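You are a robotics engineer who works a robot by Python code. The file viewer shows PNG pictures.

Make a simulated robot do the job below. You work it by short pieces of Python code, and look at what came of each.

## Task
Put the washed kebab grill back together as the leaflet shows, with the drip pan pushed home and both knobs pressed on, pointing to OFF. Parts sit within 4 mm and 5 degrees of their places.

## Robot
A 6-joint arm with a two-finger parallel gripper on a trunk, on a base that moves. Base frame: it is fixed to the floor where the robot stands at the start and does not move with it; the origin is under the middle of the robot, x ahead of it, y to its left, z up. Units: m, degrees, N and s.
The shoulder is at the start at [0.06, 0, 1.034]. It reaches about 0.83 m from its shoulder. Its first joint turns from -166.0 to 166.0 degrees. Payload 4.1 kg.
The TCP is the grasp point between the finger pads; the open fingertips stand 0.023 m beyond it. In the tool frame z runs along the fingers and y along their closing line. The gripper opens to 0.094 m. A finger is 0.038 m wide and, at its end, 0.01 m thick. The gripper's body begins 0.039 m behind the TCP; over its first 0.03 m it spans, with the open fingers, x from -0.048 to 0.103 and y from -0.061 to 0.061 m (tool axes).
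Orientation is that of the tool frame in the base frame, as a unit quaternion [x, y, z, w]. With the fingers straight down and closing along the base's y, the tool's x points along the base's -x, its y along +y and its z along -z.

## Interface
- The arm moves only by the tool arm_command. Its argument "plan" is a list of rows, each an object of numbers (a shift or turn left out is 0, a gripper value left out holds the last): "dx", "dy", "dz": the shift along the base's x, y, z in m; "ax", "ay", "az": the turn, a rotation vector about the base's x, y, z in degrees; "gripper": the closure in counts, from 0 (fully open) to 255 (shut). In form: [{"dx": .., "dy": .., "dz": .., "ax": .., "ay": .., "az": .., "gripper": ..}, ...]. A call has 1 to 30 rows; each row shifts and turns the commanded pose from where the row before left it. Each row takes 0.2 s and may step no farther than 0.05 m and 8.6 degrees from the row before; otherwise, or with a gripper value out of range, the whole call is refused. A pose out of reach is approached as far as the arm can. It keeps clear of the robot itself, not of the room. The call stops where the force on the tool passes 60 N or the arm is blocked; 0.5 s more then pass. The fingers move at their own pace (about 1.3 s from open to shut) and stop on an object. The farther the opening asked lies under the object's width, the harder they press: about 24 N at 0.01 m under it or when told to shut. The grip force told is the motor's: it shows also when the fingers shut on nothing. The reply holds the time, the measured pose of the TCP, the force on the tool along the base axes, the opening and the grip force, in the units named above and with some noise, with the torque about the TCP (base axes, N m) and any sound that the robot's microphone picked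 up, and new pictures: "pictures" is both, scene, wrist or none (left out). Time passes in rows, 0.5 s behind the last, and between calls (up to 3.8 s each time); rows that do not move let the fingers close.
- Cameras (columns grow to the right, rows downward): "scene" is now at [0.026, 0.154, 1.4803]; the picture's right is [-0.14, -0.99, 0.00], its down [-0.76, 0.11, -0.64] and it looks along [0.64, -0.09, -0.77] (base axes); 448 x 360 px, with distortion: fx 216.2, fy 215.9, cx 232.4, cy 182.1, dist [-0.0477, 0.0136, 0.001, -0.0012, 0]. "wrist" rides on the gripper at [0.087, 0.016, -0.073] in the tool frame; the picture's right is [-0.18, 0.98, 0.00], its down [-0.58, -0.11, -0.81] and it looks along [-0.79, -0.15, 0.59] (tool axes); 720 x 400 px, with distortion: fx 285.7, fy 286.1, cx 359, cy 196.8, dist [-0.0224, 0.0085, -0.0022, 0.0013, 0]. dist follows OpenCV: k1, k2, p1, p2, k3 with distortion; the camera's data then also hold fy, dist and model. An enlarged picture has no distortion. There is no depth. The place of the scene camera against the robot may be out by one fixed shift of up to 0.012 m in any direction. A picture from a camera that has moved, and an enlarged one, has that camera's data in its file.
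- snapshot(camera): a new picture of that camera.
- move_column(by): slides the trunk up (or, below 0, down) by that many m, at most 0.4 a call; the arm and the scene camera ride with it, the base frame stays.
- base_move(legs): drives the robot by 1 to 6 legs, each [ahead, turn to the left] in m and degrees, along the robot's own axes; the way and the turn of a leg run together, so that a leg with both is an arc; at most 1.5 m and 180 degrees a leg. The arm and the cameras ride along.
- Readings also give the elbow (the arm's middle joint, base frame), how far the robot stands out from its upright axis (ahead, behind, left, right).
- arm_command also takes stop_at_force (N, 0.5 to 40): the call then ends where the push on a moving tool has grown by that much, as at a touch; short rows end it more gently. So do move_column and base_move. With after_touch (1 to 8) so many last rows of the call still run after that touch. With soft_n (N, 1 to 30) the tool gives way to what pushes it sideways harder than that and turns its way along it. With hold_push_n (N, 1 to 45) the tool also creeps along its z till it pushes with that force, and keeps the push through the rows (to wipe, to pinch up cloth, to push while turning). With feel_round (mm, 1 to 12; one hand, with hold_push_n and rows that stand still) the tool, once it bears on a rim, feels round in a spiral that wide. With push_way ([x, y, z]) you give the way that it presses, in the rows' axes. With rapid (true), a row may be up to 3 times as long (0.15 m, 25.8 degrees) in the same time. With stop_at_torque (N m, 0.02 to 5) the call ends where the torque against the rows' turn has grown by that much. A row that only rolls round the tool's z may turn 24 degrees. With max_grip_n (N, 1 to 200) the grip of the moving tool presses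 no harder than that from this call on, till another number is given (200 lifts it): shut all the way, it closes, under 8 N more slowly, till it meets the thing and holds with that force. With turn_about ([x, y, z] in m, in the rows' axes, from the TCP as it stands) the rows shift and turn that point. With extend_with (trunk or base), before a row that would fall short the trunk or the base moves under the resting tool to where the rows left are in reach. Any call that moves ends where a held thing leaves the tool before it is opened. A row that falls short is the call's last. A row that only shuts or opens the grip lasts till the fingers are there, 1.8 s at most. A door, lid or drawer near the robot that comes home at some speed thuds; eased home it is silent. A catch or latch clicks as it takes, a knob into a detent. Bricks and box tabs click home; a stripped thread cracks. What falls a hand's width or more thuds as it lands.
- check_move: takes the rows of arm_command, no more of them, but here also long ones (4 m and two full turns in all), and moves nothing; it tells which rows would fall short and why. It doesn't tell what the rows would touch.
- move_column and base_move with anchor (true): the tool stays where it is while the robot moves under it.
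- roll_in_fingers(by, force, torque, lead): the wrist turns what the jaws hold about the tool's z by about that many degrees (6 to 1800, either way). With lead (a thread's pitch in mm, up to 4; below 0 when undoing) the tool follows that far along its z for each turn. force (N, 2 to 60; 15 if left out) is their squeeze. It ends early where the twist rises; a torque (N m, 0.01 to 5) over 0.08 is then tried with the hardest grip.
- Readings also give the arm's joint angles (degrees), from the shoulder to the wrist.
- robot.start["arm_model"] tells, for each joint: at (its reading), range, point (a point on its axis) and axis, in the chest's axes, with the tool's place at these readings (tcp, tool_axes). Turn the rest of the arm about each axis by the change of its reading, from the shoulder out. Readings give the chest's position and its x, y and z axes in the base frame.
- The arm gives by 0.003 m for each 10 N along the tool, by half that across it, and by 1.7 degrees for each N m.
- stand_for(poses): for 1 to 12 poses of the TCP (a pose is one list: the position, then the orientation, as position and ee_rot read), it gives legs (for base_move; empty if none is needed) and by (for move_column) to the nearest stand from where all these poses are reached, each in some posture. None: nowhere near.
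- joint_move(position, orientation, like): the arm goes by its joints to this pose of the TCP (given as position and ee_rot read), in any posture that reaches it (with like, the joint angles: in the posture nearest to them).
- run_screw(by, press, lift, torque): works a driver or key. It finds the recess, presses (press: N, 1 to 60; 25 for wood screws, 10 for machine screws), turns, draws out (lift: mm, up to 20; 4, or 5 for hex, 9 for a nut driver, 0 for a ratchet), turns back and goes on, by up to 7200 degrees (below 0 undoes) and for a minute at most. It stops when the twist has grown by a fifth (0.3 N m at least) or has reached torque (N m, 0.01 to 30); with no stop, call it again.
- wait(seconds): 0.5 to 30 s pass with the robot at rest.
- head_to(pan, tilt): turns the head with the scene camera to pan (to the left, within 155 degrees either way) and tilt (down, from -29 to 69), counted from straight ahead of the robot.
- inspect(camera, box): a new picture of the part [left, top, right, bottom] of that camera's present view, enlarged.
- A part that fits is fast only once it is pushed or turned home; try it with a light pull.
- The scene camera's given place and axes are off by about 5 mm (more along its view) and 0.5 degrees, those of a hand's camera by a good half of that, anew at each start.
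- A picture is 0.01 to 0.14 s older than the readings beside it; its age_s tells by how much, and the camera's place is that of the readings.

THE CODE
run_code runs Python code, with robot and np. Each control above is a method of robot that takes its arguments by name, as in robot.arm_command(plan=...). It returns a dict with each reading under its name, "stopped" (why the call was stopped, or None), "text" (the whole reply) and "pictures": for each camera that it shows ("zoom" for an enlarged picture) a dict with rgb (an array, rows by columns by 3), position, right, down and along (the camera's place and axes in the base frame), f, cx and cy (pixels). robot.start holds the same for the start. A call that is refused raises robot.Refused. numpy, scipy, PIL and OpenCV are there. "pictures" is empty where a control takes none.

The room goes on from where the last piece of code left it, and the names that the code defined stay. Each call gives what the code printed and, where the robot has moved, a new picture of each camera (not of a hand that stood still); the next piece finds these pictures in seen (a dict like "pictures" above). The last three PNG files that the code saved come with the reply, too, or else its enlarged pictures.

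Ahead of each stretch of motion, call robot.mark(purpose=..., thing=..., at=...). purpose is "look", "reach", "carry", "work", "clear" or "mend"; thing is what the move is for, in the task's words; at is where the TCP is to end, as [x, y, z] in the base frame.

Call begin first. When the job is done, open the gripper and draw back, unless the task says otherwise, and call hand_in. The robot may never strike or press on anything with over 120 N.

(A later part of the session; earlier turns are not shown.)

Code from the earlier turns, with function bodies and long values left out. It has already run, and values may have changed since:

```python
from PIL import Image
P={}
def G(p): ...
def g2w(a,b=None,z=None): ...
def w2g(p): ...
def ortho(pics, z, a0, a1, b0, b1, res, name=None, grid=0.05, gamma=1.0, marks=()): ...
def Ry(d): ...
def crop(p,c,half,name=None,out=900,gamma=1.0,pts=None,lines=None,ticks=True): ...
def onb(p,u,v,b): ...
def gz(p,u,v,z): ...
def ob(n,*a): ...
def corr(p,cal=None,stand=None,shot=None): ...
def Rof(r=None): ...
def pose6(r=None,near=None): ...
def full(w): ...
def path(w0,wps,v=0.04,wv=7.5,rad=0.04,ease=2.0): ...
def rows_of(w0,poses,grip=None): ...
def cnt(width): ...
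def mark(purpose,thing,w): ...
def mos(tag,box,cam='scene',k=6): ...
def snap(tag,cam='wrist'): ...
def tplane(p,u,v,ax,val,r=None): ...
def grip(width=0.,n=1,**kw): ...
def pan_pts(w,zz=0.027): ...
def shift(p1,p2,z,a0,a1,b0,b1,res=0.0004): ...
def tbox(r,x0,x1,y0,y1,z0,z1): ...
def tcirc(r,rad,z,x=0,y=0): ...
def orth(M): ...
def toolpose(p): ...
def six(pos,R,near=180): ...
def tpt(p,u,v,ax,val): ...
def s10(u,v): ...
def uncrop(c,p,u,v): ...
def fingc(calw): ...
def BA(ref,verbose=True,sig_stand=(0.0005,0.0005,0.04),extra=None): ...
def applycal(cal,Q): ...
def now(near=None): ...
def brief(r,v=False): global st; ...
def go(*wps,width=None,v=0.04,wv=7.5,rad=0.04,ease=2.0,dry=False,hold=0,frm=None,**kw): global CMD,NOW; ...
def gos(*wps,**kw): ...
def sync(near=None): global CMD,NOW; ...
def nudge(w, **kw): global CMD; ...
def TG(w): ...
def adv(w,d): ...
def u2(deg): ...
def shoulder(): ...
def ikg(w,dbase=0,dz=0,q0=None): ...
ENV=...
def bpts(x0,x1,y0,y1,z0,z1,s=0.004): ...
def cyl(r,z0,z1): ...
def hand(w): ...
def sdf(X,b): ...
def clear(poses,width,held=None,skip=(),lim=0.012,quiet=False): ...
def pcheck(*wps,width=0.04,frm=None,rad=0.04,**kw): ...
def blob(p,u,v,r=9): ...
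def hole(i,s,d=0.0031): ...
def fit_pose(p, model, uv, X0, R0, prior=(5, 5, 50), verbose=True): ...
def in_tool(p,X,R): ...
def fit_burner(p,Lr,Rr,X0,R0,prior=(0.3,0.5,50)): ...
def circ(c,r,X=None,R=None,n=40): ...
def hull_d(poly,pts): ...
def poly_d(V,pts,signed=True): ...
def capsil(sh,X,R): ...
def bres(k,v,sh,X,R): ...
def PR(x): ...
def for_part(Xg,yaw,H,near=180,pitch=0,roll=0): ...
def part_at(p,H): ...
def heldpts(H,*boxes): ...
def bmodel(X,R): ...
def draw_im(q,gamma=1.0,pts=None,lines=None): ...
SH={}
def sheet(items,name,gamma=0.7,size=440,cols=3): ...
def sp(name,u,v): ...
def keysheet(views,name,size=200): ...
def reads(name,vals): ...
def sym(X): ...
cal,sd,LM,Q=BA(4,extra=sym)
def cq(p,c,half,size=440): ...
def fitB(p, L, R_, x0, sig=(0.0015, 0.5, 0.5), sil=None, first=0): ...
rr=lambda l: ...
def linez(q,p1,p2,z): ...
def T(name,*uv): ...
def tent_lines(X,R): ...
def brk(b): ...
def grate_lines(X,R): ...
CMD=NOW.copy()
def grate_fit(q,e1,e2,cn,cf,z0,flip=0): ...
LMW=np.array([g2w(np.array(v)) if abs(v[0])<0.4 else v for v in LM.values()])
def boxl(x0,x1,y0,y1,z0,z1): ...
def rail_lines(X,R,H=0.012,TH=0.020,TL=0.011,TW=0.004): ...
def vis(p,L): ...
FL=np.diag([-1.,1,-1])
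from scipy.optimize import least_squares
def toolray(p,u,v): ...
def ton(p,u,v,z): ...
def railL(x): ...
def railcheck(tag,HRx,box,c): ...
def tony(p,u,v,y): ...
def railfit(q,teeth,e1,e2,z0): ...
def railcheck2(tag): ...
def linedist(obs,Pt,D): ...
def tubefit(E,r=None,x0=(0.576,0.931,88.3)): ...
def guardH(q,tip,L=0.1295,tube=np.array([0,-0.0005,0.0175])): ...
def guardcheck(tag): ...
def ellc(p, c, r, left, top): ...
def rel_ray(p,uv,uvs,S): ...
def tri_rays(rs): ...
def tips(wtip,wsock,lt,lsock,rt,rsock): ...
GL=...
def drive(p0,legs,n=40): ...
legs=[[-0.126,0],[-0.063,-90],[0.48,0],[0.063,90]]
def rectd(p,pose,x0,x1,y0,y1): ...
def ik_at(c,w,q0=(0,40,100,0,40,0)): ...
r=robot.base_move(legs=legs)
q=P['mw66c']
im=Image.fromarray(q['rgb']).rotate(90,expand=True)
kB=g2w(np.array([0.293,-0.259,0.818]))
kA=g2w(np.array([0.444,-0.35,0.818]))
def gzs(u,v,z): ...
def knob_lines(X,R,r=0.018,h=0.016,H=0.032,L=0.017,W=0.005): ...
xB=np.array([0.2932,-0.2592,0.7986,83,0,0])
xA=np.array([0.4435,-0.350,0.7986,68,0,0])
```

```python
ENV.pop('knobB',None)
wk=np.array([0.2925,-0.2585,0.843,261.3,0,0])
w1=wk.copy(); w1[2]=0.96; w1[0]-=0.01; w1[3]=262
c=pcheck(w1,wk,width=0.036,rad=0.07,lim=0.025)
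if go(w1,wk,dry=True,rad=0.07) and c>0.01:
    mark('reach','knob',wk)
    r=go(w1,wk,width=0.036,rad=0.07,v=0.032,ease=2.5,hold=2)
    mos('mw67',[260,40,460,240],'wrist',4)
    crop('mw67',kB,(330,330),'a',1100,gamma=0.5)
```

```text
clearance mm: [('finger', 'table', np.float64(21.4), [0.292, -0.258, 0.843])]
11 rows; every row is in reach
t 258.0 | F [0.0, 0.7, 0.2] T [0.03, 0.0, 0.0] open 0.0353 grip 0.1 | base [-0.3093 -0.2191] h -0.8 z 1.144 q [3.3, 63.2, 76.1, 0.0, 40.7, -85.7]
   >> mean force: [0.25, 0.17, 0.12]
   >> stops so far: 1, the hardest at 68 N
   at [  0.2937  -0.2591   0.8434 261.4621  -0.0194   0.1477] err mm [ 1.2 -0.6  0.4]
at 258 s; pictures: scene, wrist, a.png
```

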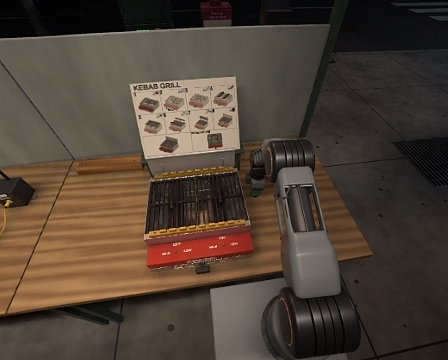

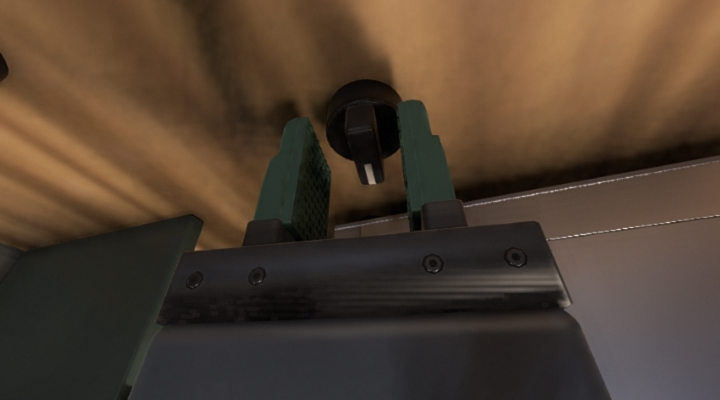

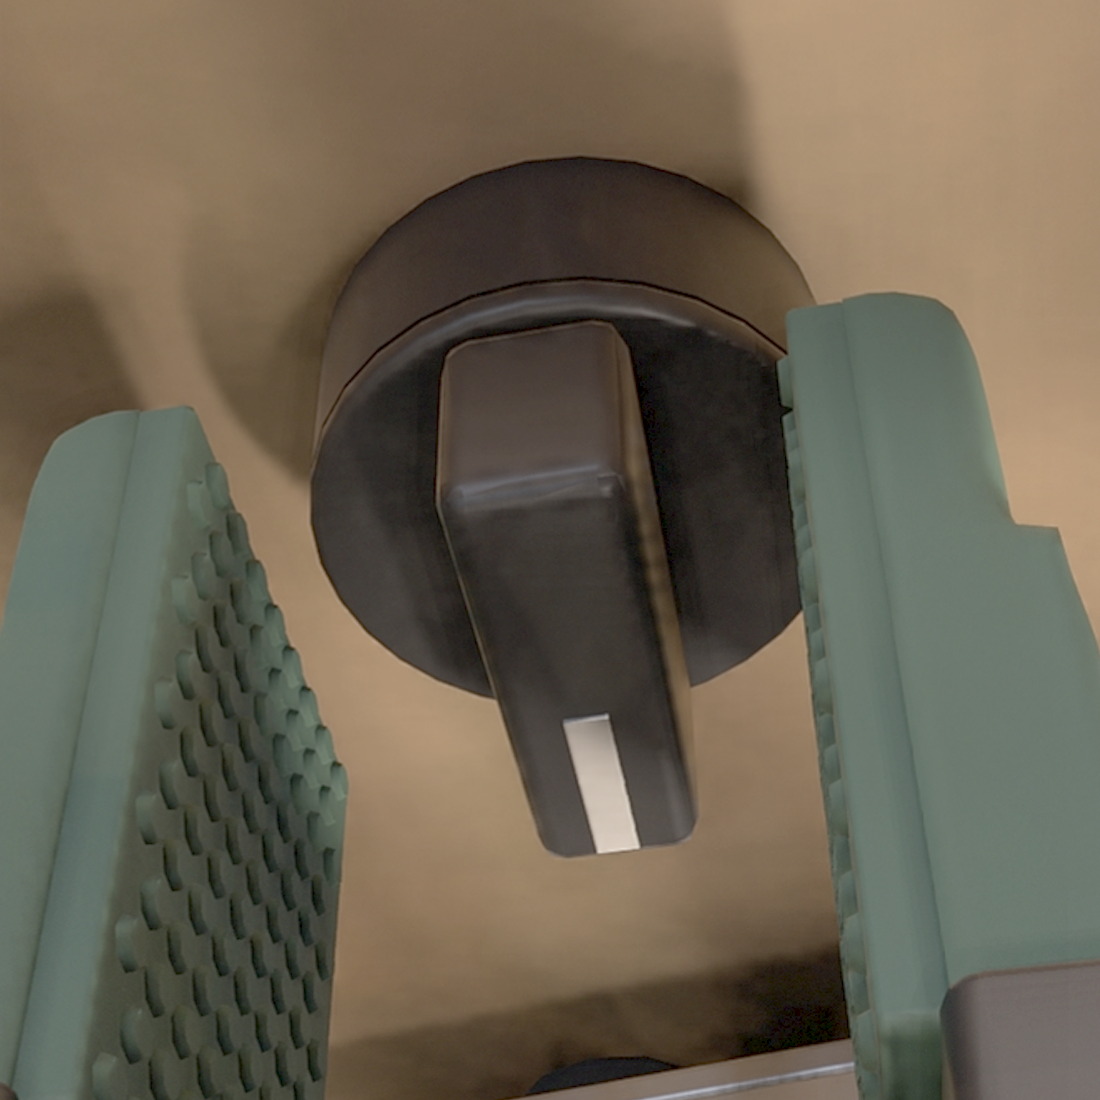

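```python
def knobfit(q,bot,top,z0=0.7986,r=None,h=None,x0=None):
    def un(x): return x[0],x[1],(z0 if r is None else x[2]),(x[2] if r is None else r),(x[3] if h is None else h)
    def res(x):
        a,b,z,rr,hh=un(x)
        return [1000*(np.linalg.norm(gz(q,*u,z)[:2]-[a,b])-rr) for u in bot]+[1000*(np.linalg.norm(gz(q,*u,z+hh)[:2]-[a,b])-rr) for u in top]+[1e-3*(x[3]-0.013)]
    c=gz(q,*np.mean(top,0),z0+0.013)
    s=least_squares(res,[c[0],c[1],0.0185 if r is None else z0,0.013],x_scale=1e-3); print(np.round(un(s.x),4),s.fun.round(2)); return un(s.x)
bot=[(580,156),(470,178),(380,236),(700,185),(790,257)]; top=[(310,500),(335,595),(400,659),(490,697),(700,685),(790,628),(580,278),(450,304),(360,370),(700,302),(780,350)]
k=knobfit('a',bot,top)
for H in (0.029,0.030,0.031,0.032):
    print(H,gz('a',535,485,0.7986+H),gz('a',620,850,0.7986+H),gz('a',586,717,0.7986+H),linez('a',(586,717),(619,850),0.7986+H)[2],linez('a',(440,510),(538,835),0.7986+H-0.001)[2])
print('fin base',gz('a',530,333,0.7986+k[4]+0.001),now(261))
```

```text
[ 0.2919 -0.2561  0.7986  0.0193  0.0136] [ 0.21  0.09 -0.   -0.13 -0.37 -0.44 -0.04  0.07  0.06  0.18  0.05  0.28  0.28 -0.08  0.01 -0.16  0.  ]
0.029 [ 0.2894 -0.2724  0.8276] [ 0.2948 -0.2378  0.8276] [ 0.2927 -0.2523  0.8276] -8.28 -8.24
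0.03 [ 0.2891 -0.2732  0.8286] [ 0.2944 -0.239   0.8286] [ 0.2924 -0.2533  0.8286] -8.28 -8.24
0.031 [ 0.2888 -0.274   0.8296] [ 0.2941 -0.2402  0.8296] [ 0.2921 -0.2544  0.8296] -8.28 -8.24
0.032 [ 0.2886 -0.2748  0.8306] [ 0.2937 -0.2414  0.8306] [ 0.2918 -0.2554  0.8306] -8.28 -8.24
fin base [ 0.2897 -0.2726  0.8132] [  0.2937  -0.2591   0.8434 261.4621  -0.0194   0.1477]
at 258 s; pictures: none, as the robot has not moved
```

```python
w=CMD+np.array([-0.002,0.002,-0.0035,0.3,0,0])
r=go(w,v=0.003,ease=0,stop_at_force=4)
grip(0.0,n=2)
mos('mw68',[260,40,460,240],'wrist',4)
crop('mw68',kB,(330,330),'a',1100,gamma=0.5); print(now(261))
```

```text
t 258.8 | F [0.6, -0.6, 0.1] T [0.02, -0.01, 0.0] open 0.0353 grip 0.1 | base [-0.3093 -0.2191] h -0.8 z 1.144 q [3.1, 63.3, 76.6, 0.0, 40.1, -85.5]
   >> stops so far: 1, the hardest at 68 N
   at [  0.2913  -0.2556   0.8404 261.5927   0.0346  -0.0144] err mm [0.8 0.9 0.9]
t 260.0 | F [0.0, 0.1, 0.5] T [0.02, 0.0, 0.0] open 0.0109 grip 24.0 | base [-0.3093 -0.2191] h -0.8 z 1.144 q [3.1, 63.3, 76.6, 0.0, 40.1, -85.5]
   >> mean force: [-0.04, 0.01, -0.01]
   >> stops so far: 1, the hardest at 68 N
[  0.2913  -0.2556   0.8403 261.5964   0.0297  -0.0016]
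at 260 s; pictures: scene, wrist, a.png
```

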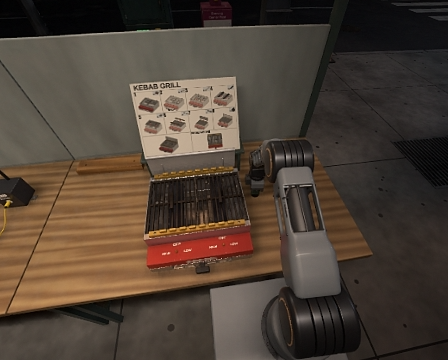

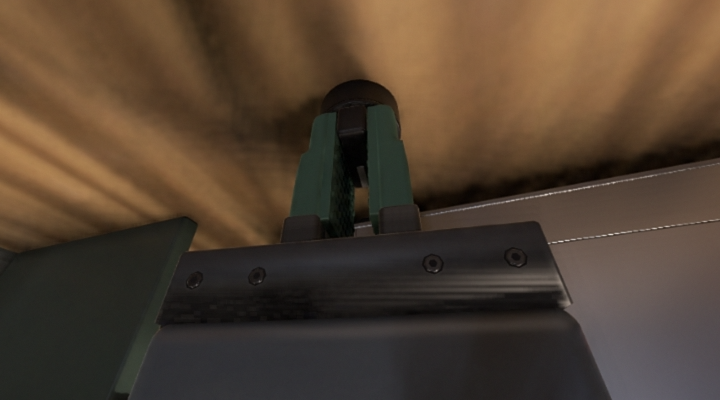

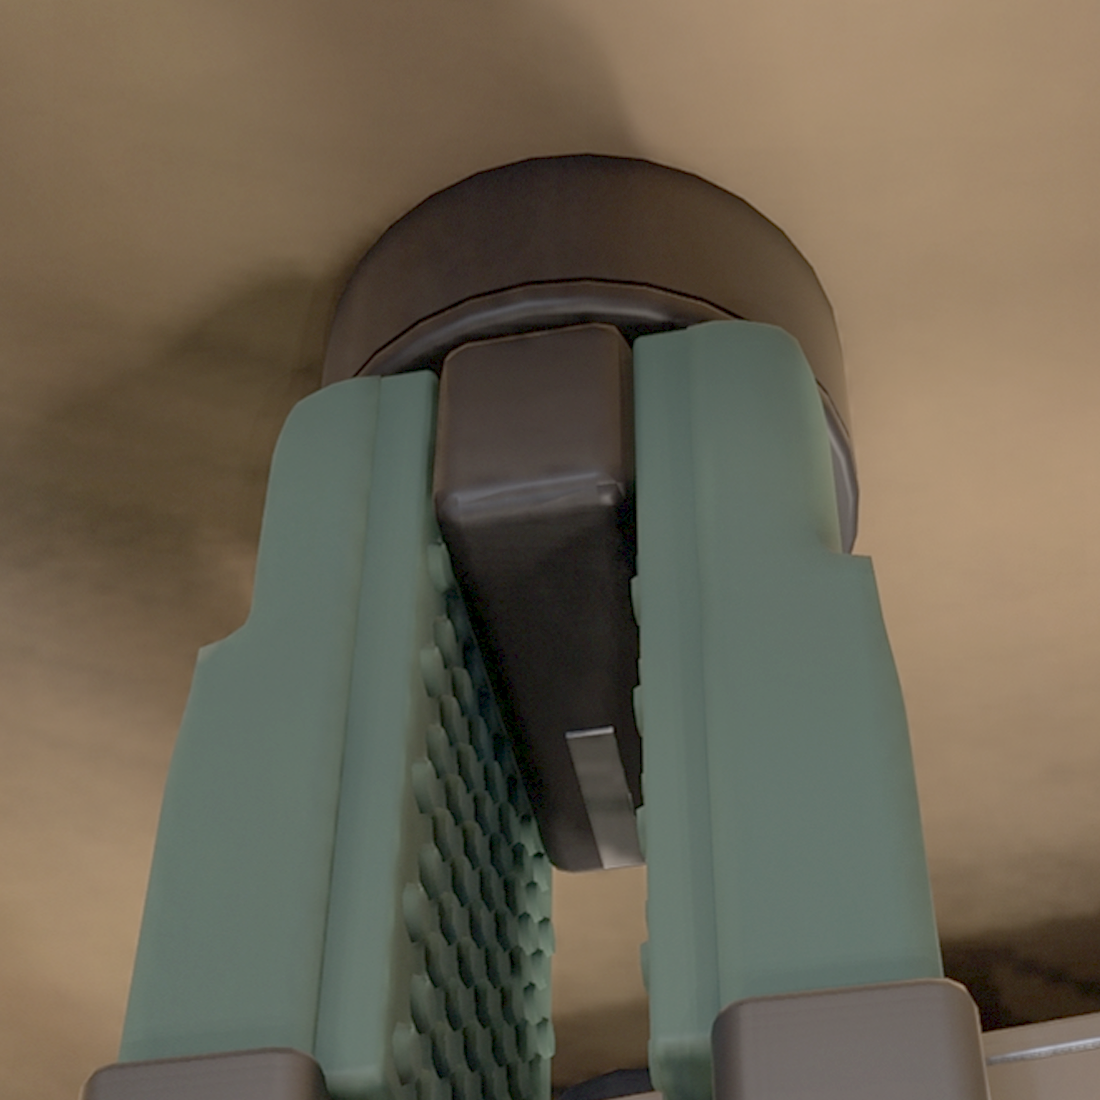

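```python
bot=[(585,153),(470,177),(380,235),(700,180),(790,244),(835,315)]; top=[(585,279),(450,306),(370,360),(700,302),(835,405),(858,480),(855,540)]
k=knobfit('a',bot,top,h=0.0136); t,Rt=toolpose('mw68'); print(((g2w(np.array(k[:3]))-t)@Rt*1000).round(1))
k2=knobfit('a',bot,top,r=0.019,h=0.0134); print(((g2w(np.array(k2[:3]))-t)@Rt*1000).round(1))
print(linez('a',(590,730),(624,866),0.7986+0.030))
mos('m68',[235,170,280,210],'scene')
crop('m68',kB+[0,0,0.01],(50,50),'c',1100,gamma=0.5)
```

```text
[ 0.2918 -0.2559  0.7986  0.019   0.0136] [ 0.15 -0.05 -0.01 -0.12 -0.19  0.02  0.16  0.07 -0.11 -0.03  0.07 -0.06  0.1   0.  ]
[ 0.2 -0.6 41.7]
[ 0.2918 -0.2559  0.7988  0.019   0.0134] [ 0.22  0.    0.01 -0.05 -0.16  0.01  0.1   0.02 -0.17 -0.08  0.04 -0.08  0.09  0.  ]
[ 0.2 -0.6 41.5]
(array([ 0.2924, -0.2526,  0.8286]), array([ 0.2948, -0.2382,  0.8286]), -9.3)
at 260 s; pictures: c.png
```

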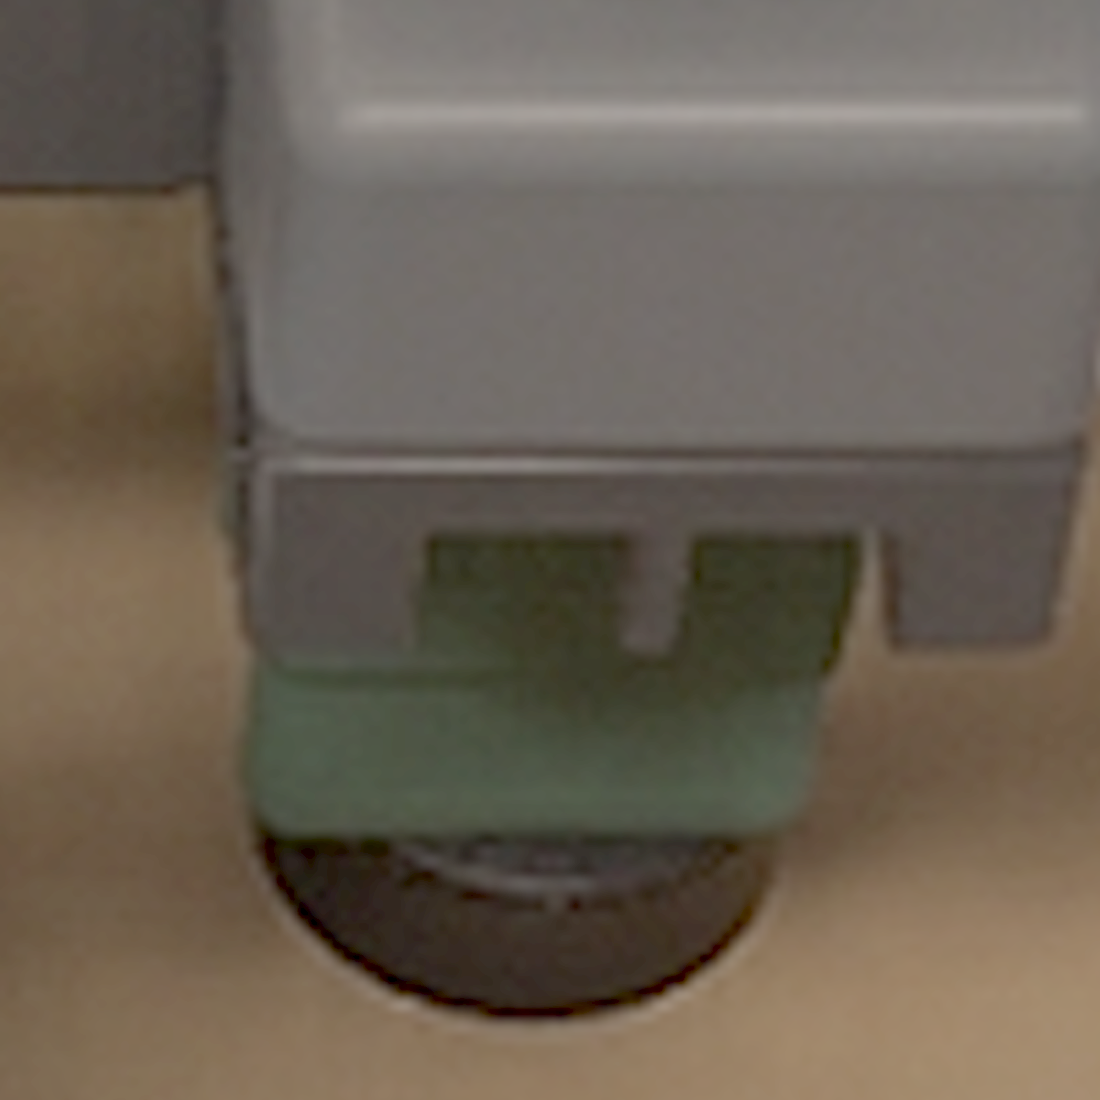

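```python
HK=(np.array([0.0002,-0.0006,0.0416]),FL.copy())
KN=[(-.019,.019,-.019,.019,0,.014)]
SR=w2g(LM['stemR']); SL_=w2g(LM['stemL'])
wR=for_part(SR,-0.1,HK,near=180); print(wR)
sync(261)
w1=CMD.copy(); w1[2]=0.95; w1[0]-=0.015; w1[3]-=8
w2=np.array([0.17,-0.21,1.03,220,0,0]); w3=wR.copy(); w3[2]=1.025; w3[:2]+=[0.006,-0.008]; w4=wR.copy(); w4[2]+=0.042
wps=[w1,w2,w3,w4]
c=pcheck(*wps,width=0.011,held=heldpts(HK,*KN),skip=(('held','table'),),rad=0.05,lim=0.02)
if go(*wps,dry=True,rad=0.05) and c>0.008:
    mark('carry','knob',wR)
    r=go(*wps,rad=0.05,v=0.03,ease=2.5,hold=3)
    mos('mw69',[200,0,520,200],'wrist',3); mos('m69',[180,225,260,275],'scene')
    crop('mw69',LM['stemR']+[0,0,0.0],(450,250),'a',1800,gamma=0.7,pts=[LM['stemR']])
    crop('m69',LM['stemR']+[0,0,0.02],(130,110),'c',1100,gamma=0.6,pts=[LM['stemR']])
    print(part_at('mw69',HK))
```

```text
[  0.0321  -0.0812   0.9371 179.9     -0.       0.    ]
clearance mm: [('held', 'railF', np.float64(17.6), [0.035, -0.085, 1.002]), ('held', 'frontwall', np.float64(18.6), [0.032, -0.081, 0.979]), ('finger', 'railF', np.float64(19.8), [0.032, -0.081, 0.979])]
16 rows; every row is in reach
t 264.3 | F [0.3, -0.3, -0.3] T [0.01, -0.01, -0.06] open 0.0109 grip 24.2 | base [-0.3093 -0.2191] h -0.8 z 1.144 q [-27.2, 15.6, 136.0, -0.3, 28.3, 26.4]
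   >> mean force: [0.24, 0.28, -0.37]
   >> stops so far: 1, the hardest at 68 N
   at [  0.033   -0.0802   0.9788 180.2927  -0.136    0.1343] err mm [ 0.8  1.  -0.3]
[ 0.0329 -0.0809  0.9372  0.2927 -0.136  -0.1343]
at 264 s; pictures: scene, wrist, a.png, c.png
```

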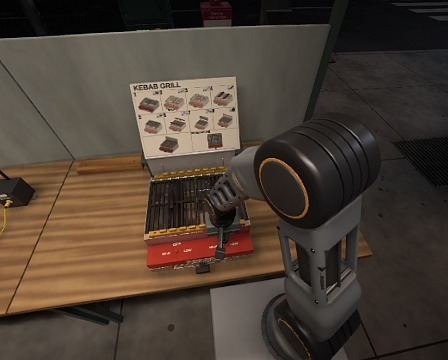

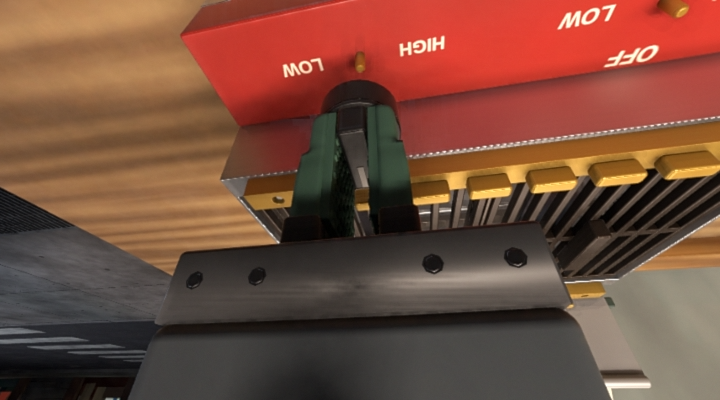

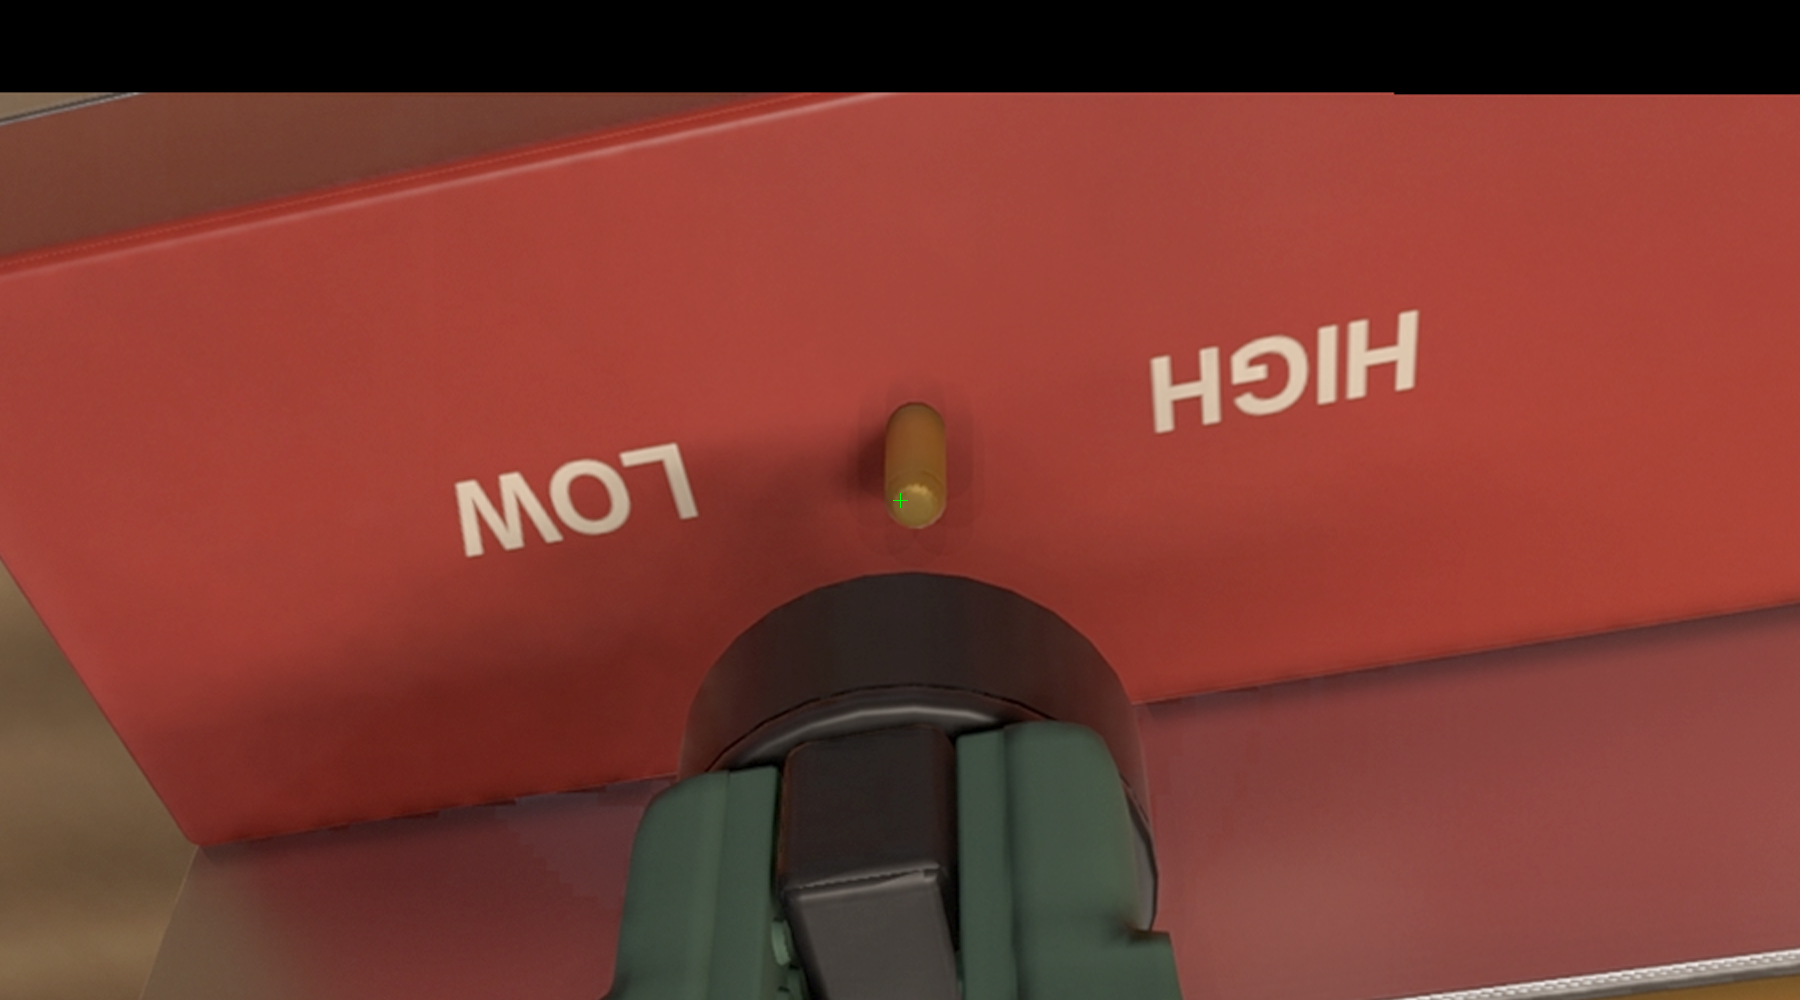

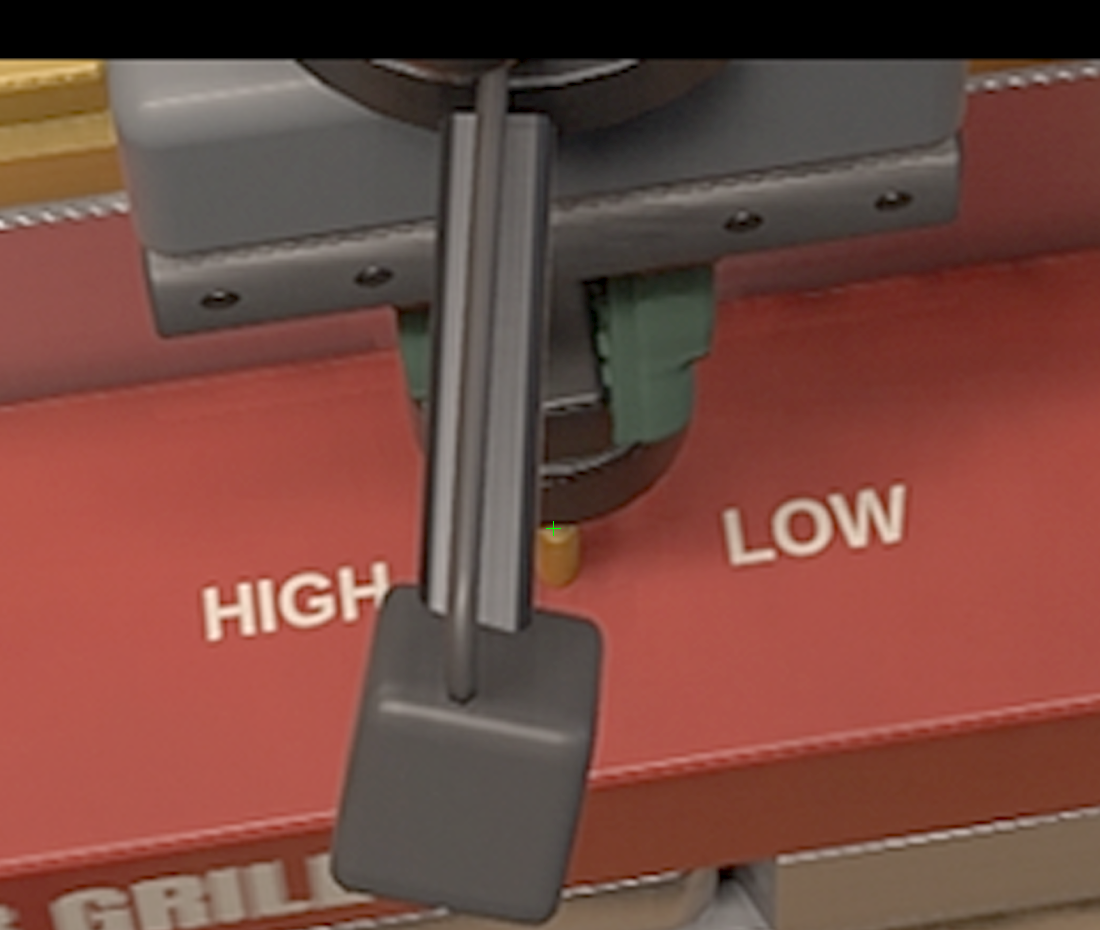

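```python
def words(p,b0,z=0.880,show=None):
    res=0.0001; a0,a1=0.018,0.046; out=[]; ims=[]
    for lo,hi in ((b0+0.020,b0+0.062),(b0-0.062,b0-0.020)):
        I=ortho([p],z,a0,a1,lo,hi,res,grid=0).astype(float); g=I[...,1]
        bg=np.percentile(g,40); fg=np.percentile(g,97); m=np.clip((g-bg)/(fg-bg)-0.25,0,0.5)
        yy,xx=np.mgrid[:g.shape[0],:g.shape[1]]; out.append([a1-(m*yy).sum()/m.sum()*res,hi-(m*xx).sum()/m.sum()*res]); ims+= [I.astype(np.uint8)[:280,:420],np.repeat((m*500).astype(np.uint8)[:280,:420,None],3,2)]
    if show: Image.fromarray(np.hstack(ims)).save(show+'.png')
    return np.array(out)
for k in ('m66','m10','m50','mw69'):
    W_=words(k,SR[1],show='d'); d=W_[0]-W_[1]; print(k,W_.round(5).tolist(),'mid',W_.mean(0).round(5),'span',np.linalg.norm(d).round(5),'ang',np.degrees(np.arctan2(d[1],d[0])).round(2))
print('stem top',gz('a',915,507,0.8955),'base',gz('a',916,429,0.880),gz('a',916,402,0.880),gz('a',886,429,0.880),gz('a',946,429,0.880))
print('knob check'); k2=knobfit('a',[(915,571),(820,590),(740,640),(1010,590),(1090,648)],[(915,685),(810,704),(740,750),(1010,702),(1140,810),(1159,885)],z0=0.9372,r=0.019,h=0.0134)
```

```text
m66 [[0.03384, -0.04548], [0.03356, -0.1194]] mid [ 0.0337 -0.0824] span 0.07392 ang 89.79
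m10 [[0.03357, -0.04563], [0.03333, -0.11939]] mid [ 0.0335 -0.0825] span 0.07376 ang 89.82
m50 [[0.0331, -0.04651], [0.03294, -0.12025]] mid [ 0.033  -0.0834] span 0.07374 ang 89.88
mw69 [[0.03435, -0.04363], [0.03422, -0.11873]] mid [ 0.0343 -0.0812] span 0.0751 ang 89.91
stem top [ 0.0329 -0.0805  0.8955] base [ 0.0334 -0.0805  0.88  ] [ 0.0307 -0.08    0.88  ] [ 0.0329 -0.0835  0.88  ] [ 0.034  -0.0775  0.88  ]
knob check
[ 0.0343 -0.0808  0.9355  0.019   0.0134] [ 0.37  0.14  0.03  0.21 -0.29  0.07 -0.04 -0.52 -0.06 -0.24  0.07  0.  ]
at 264 s; pictures: d.png
```

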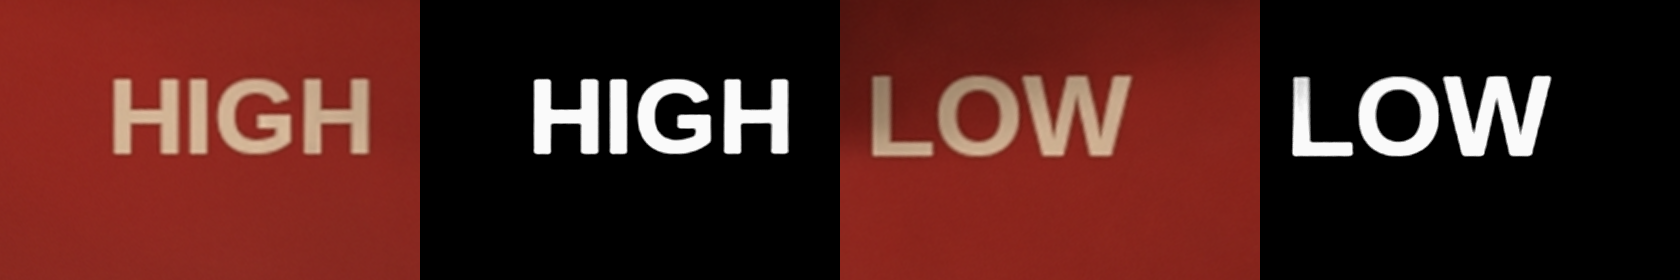

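```python
t,Rt=toolpose('mw68')
Ls=[l@Rt.T+t for l in boxl(-.019,.019,.0055,.0155,.003,.024)]+knob_lines(t+Rt@HK[0],Rt@HK[1],r=0.019,h=0.0135,H=0.03)[:2]
crop('m68',kB+[0,0,0.0],(30,30),'c',1100,gamma=0.5,lines=Ls)
q=P['c']; I=q['rgb'].astype(float)
mos('mw69b',[300,50,420,150],'wrist',6)
t,Rt=toolpose('mw69b')
crop('mw69b',t+Rt@np.array([0,0,0.04]),(270,270),'a',1100,gamma=0.6,lines=knob_lines(t+Rt@HK[0],Rt@HK[1],r=0.019,h=0.0135,H=0.03,W=0.0055))
```

```text
at 264 s; pictures: c.png, a.png
```

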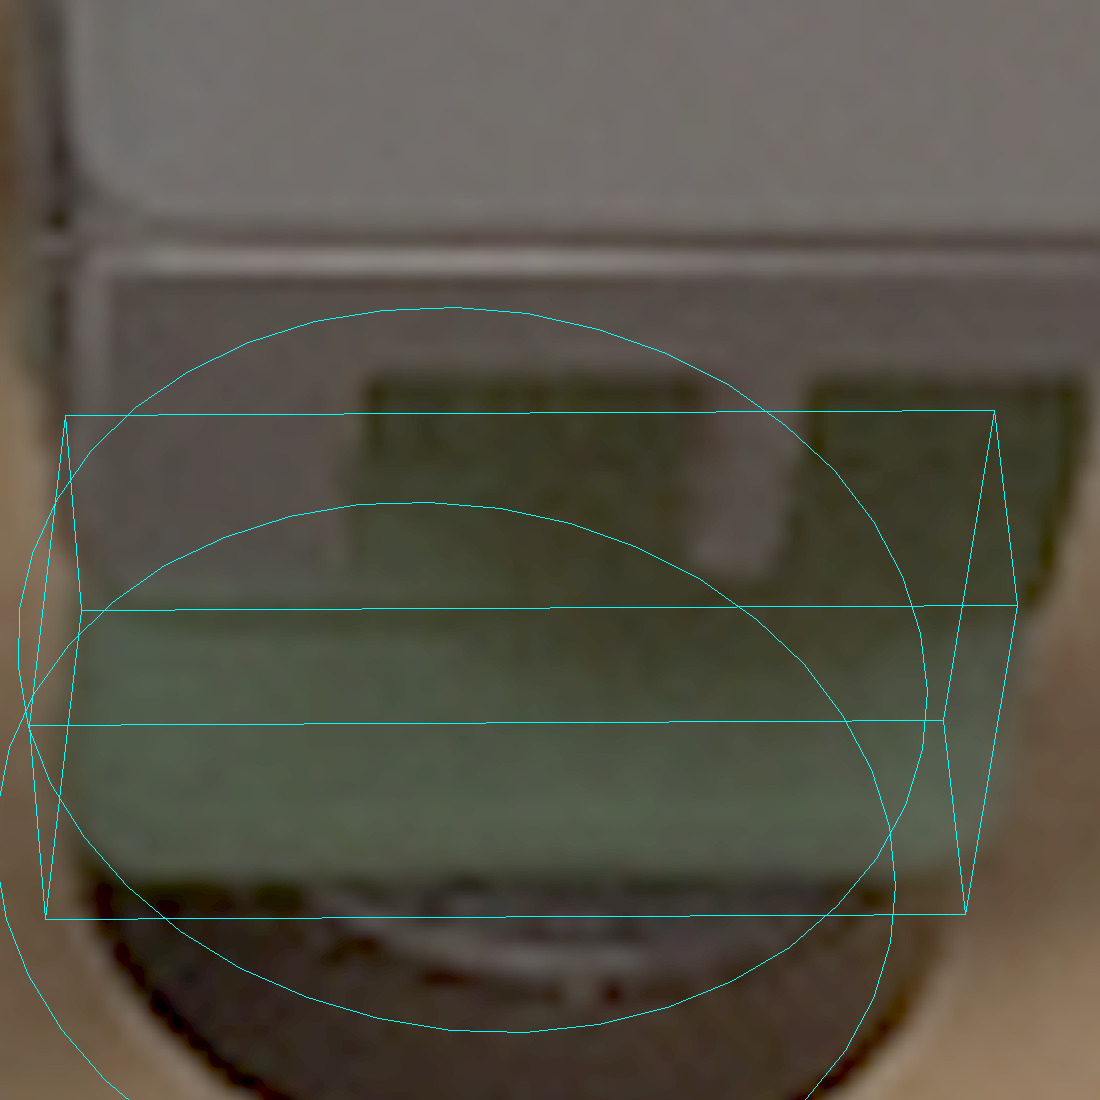

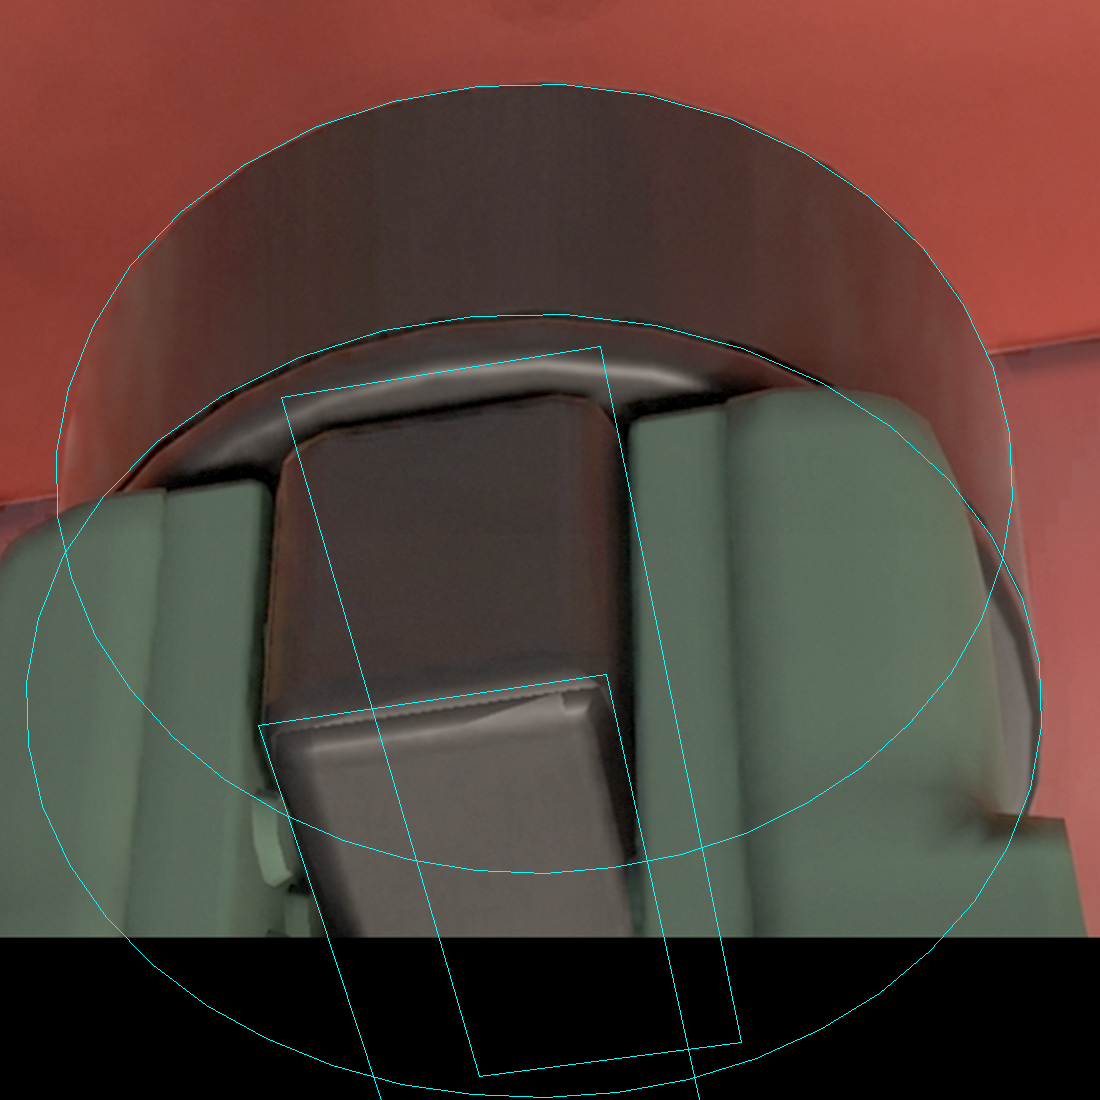

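```python
HK=(np.array([0.0013,-0.0005,0.0402]),FL.copy())
def stem_from(p,b0,off,span=0.0735):
    z=0.880
    for i in range(3):
        W_=words(p,b0,z); d=W_[0]-W_[1]; zc=G(p)['position'][2]; z=zc-(zc-z)*span/np.linalg.norm(d)
    return np.r_[W_.mean(0)+off,z],np.degrees(np.arctan2(d[1],d[0]))-90
m,an=stem_from('mw69',SR[1],0); q=crop('mw69',LM['stemR'],(450,250),None,1800); sb=gz(q,916,429,m[2]); OFFR=sb[:2]-m[:2]; print(m,an,sb,OFFR)
w=CMD+np.array([0.0002,0.0005,-0.039,-0.2,0,0])
r=go(w,v=0.012,ease=1.5,hold=2)
def knobcheck(tag,S,off):
    mos('mw'+tag,[200,0,520,200],'wrist',3)
    x=part_at('mw'+tag,HK); s,an=stem_from('mw'+tag,S[1],off); print('knob',x,'stem base',s,'panel heading',an,'knob-stem mm',((x[:3]-s)*1000).round(1))
    t,Rt=toolpose('mw'+tag)
    crop('mw'+tag,t+Rt@np.array([0,0,0.045]),(480,220),'a',1800,gamma=0.7,lines=knob_lines(t+Rt@HK[0],Rt@HK[1],r=0.0187,h=0.0133,H=0.03,W=0.0055)[:1])
    return x,s
x,s=knobcheck('70',SR,OFFR)
```

```text
[ 0.0324 -0.0808  0.8836] -0.09128102229658452 [ 0.0316 -0.0802  0.8836] [-0.0008  0.0006]
t 265.8 | F [0.5, 0.6, -0.1] T [0.01, 0.01, -0.04] open 0.0109 grip 23.7 | base [-0.3093 -0.2191] h -0.8 z 1.144 q [-27.3, 23.1, 135.7, -0.5, 21.1, 27.1]
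   >> mean force: [0.29, 0.06, -0.29]
   >> stops so far: 1, the hardest at 68 N
   at [  0.0331  -0.0809   0.9386 179.6851  -0.2567   0.0811] err mm [ 0.7 -0.3 -1.5]
knob [ 0.032  -0.0815  0.8984 -0.3149 -0.2567 -0.0811] stem base [ 0.0315 -0.0815  0.8835] panel heading -0.2825189236147736 knob-stem mm [ 0.5 -0.  14.9]
at 266 s; pictures: scene, wrist, a.png
```

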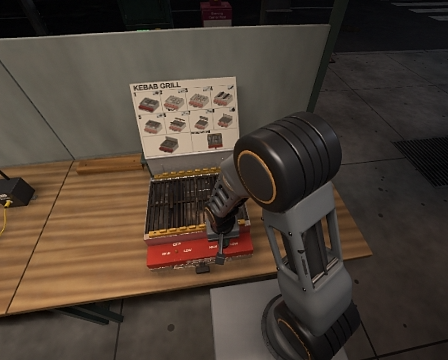

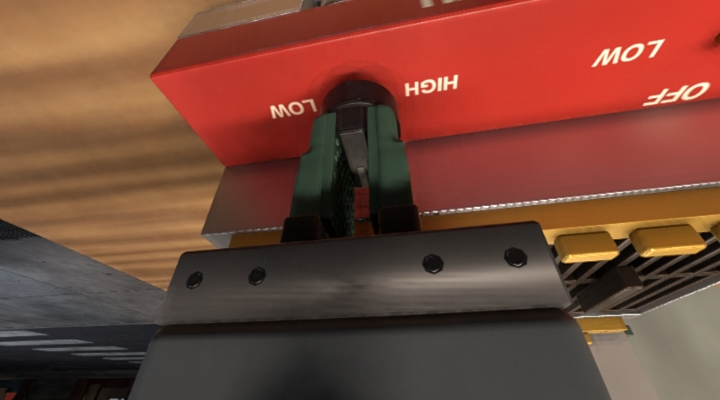

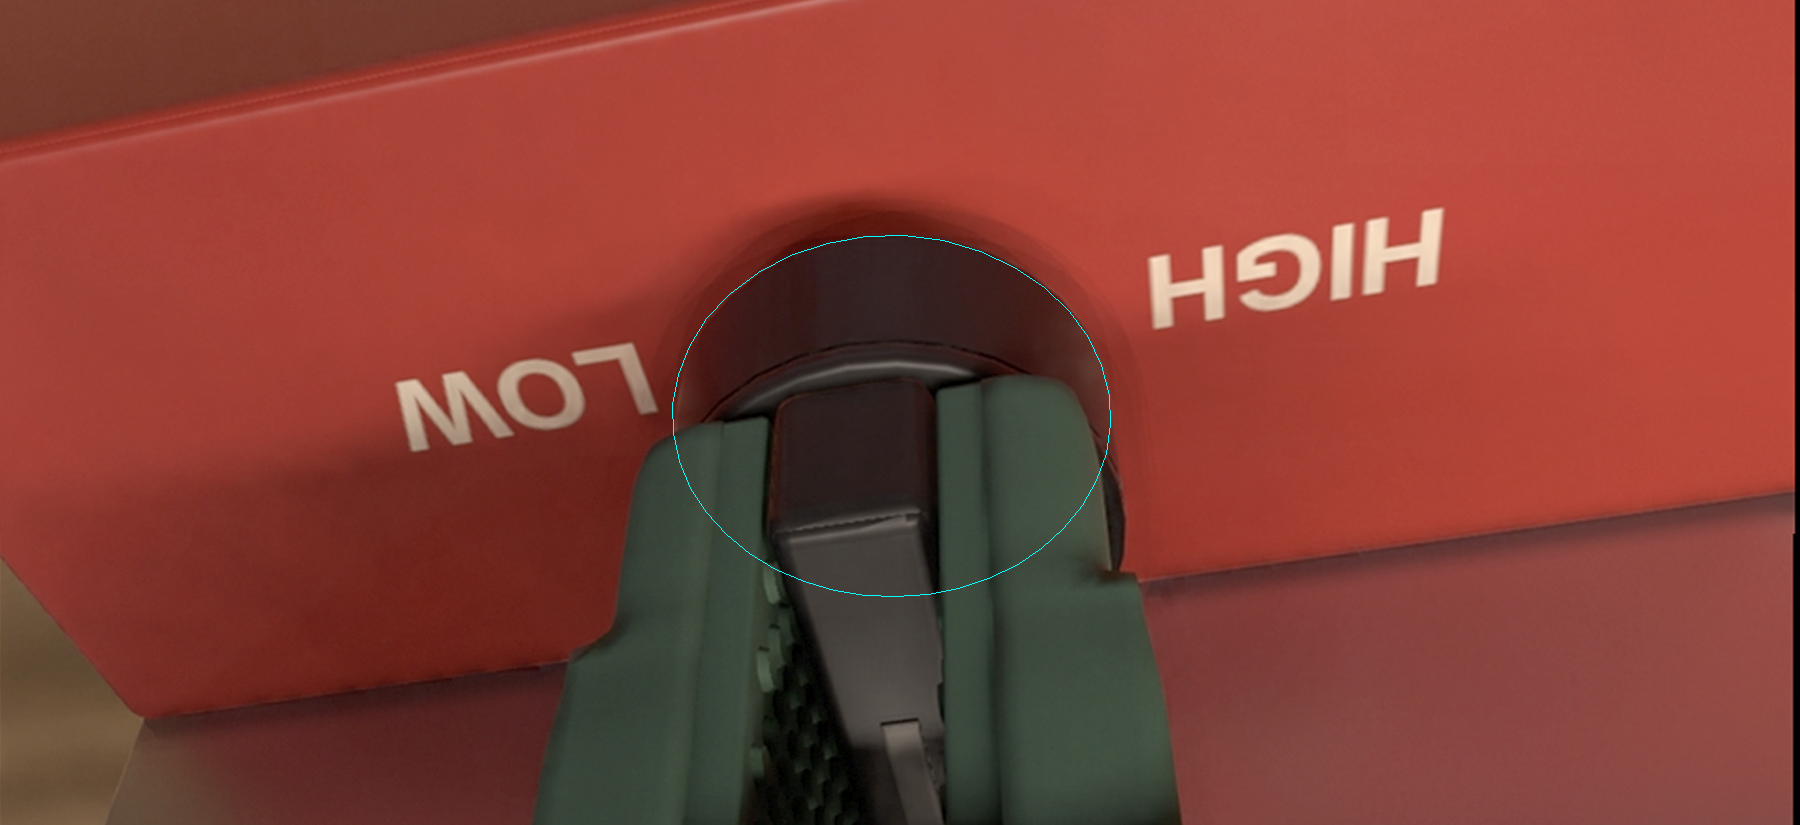

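```python
wp=wR.copy(); wp[2]=0.9237
mark('work','knob',wp)
w=CMD+np.array([-0.0003,0,-0.016,0,0,0])
r=go(w,v=0.002,ease=0,stop_at_force=8)
x,s=knobcheck('71',SR,OFFR)
```

```text
t 267.9 | F [-2.6, 0.7, 6.1] T [-0.02, 0.07, -0.02] open 0.0109 grip 24.1 | base [-0.3093 -0.2191] h -0.8 z 1.1442 q [-27.2, 25.7, 135.4, 0.0, 18.9, 26.7]
   >> heard: snap
   >> stops so far: 1, the hardest at 68 N
   at [  0.032   -0.079    0.9257 179.7409  -0.0784  -0.0125] err mm [-0.1  1.6  1.6]
knob [ 0.0307 -0.0795  0.8855 -0.2591 -0.0784  0.0125] stem base [ 0.0309 -0.0794  0.884 ] panel heading -0.1231345438537943 knob-stem mm [-0.2 -0.2  1.5]
at 268 s; pictures: scene, wrist, a.png
```

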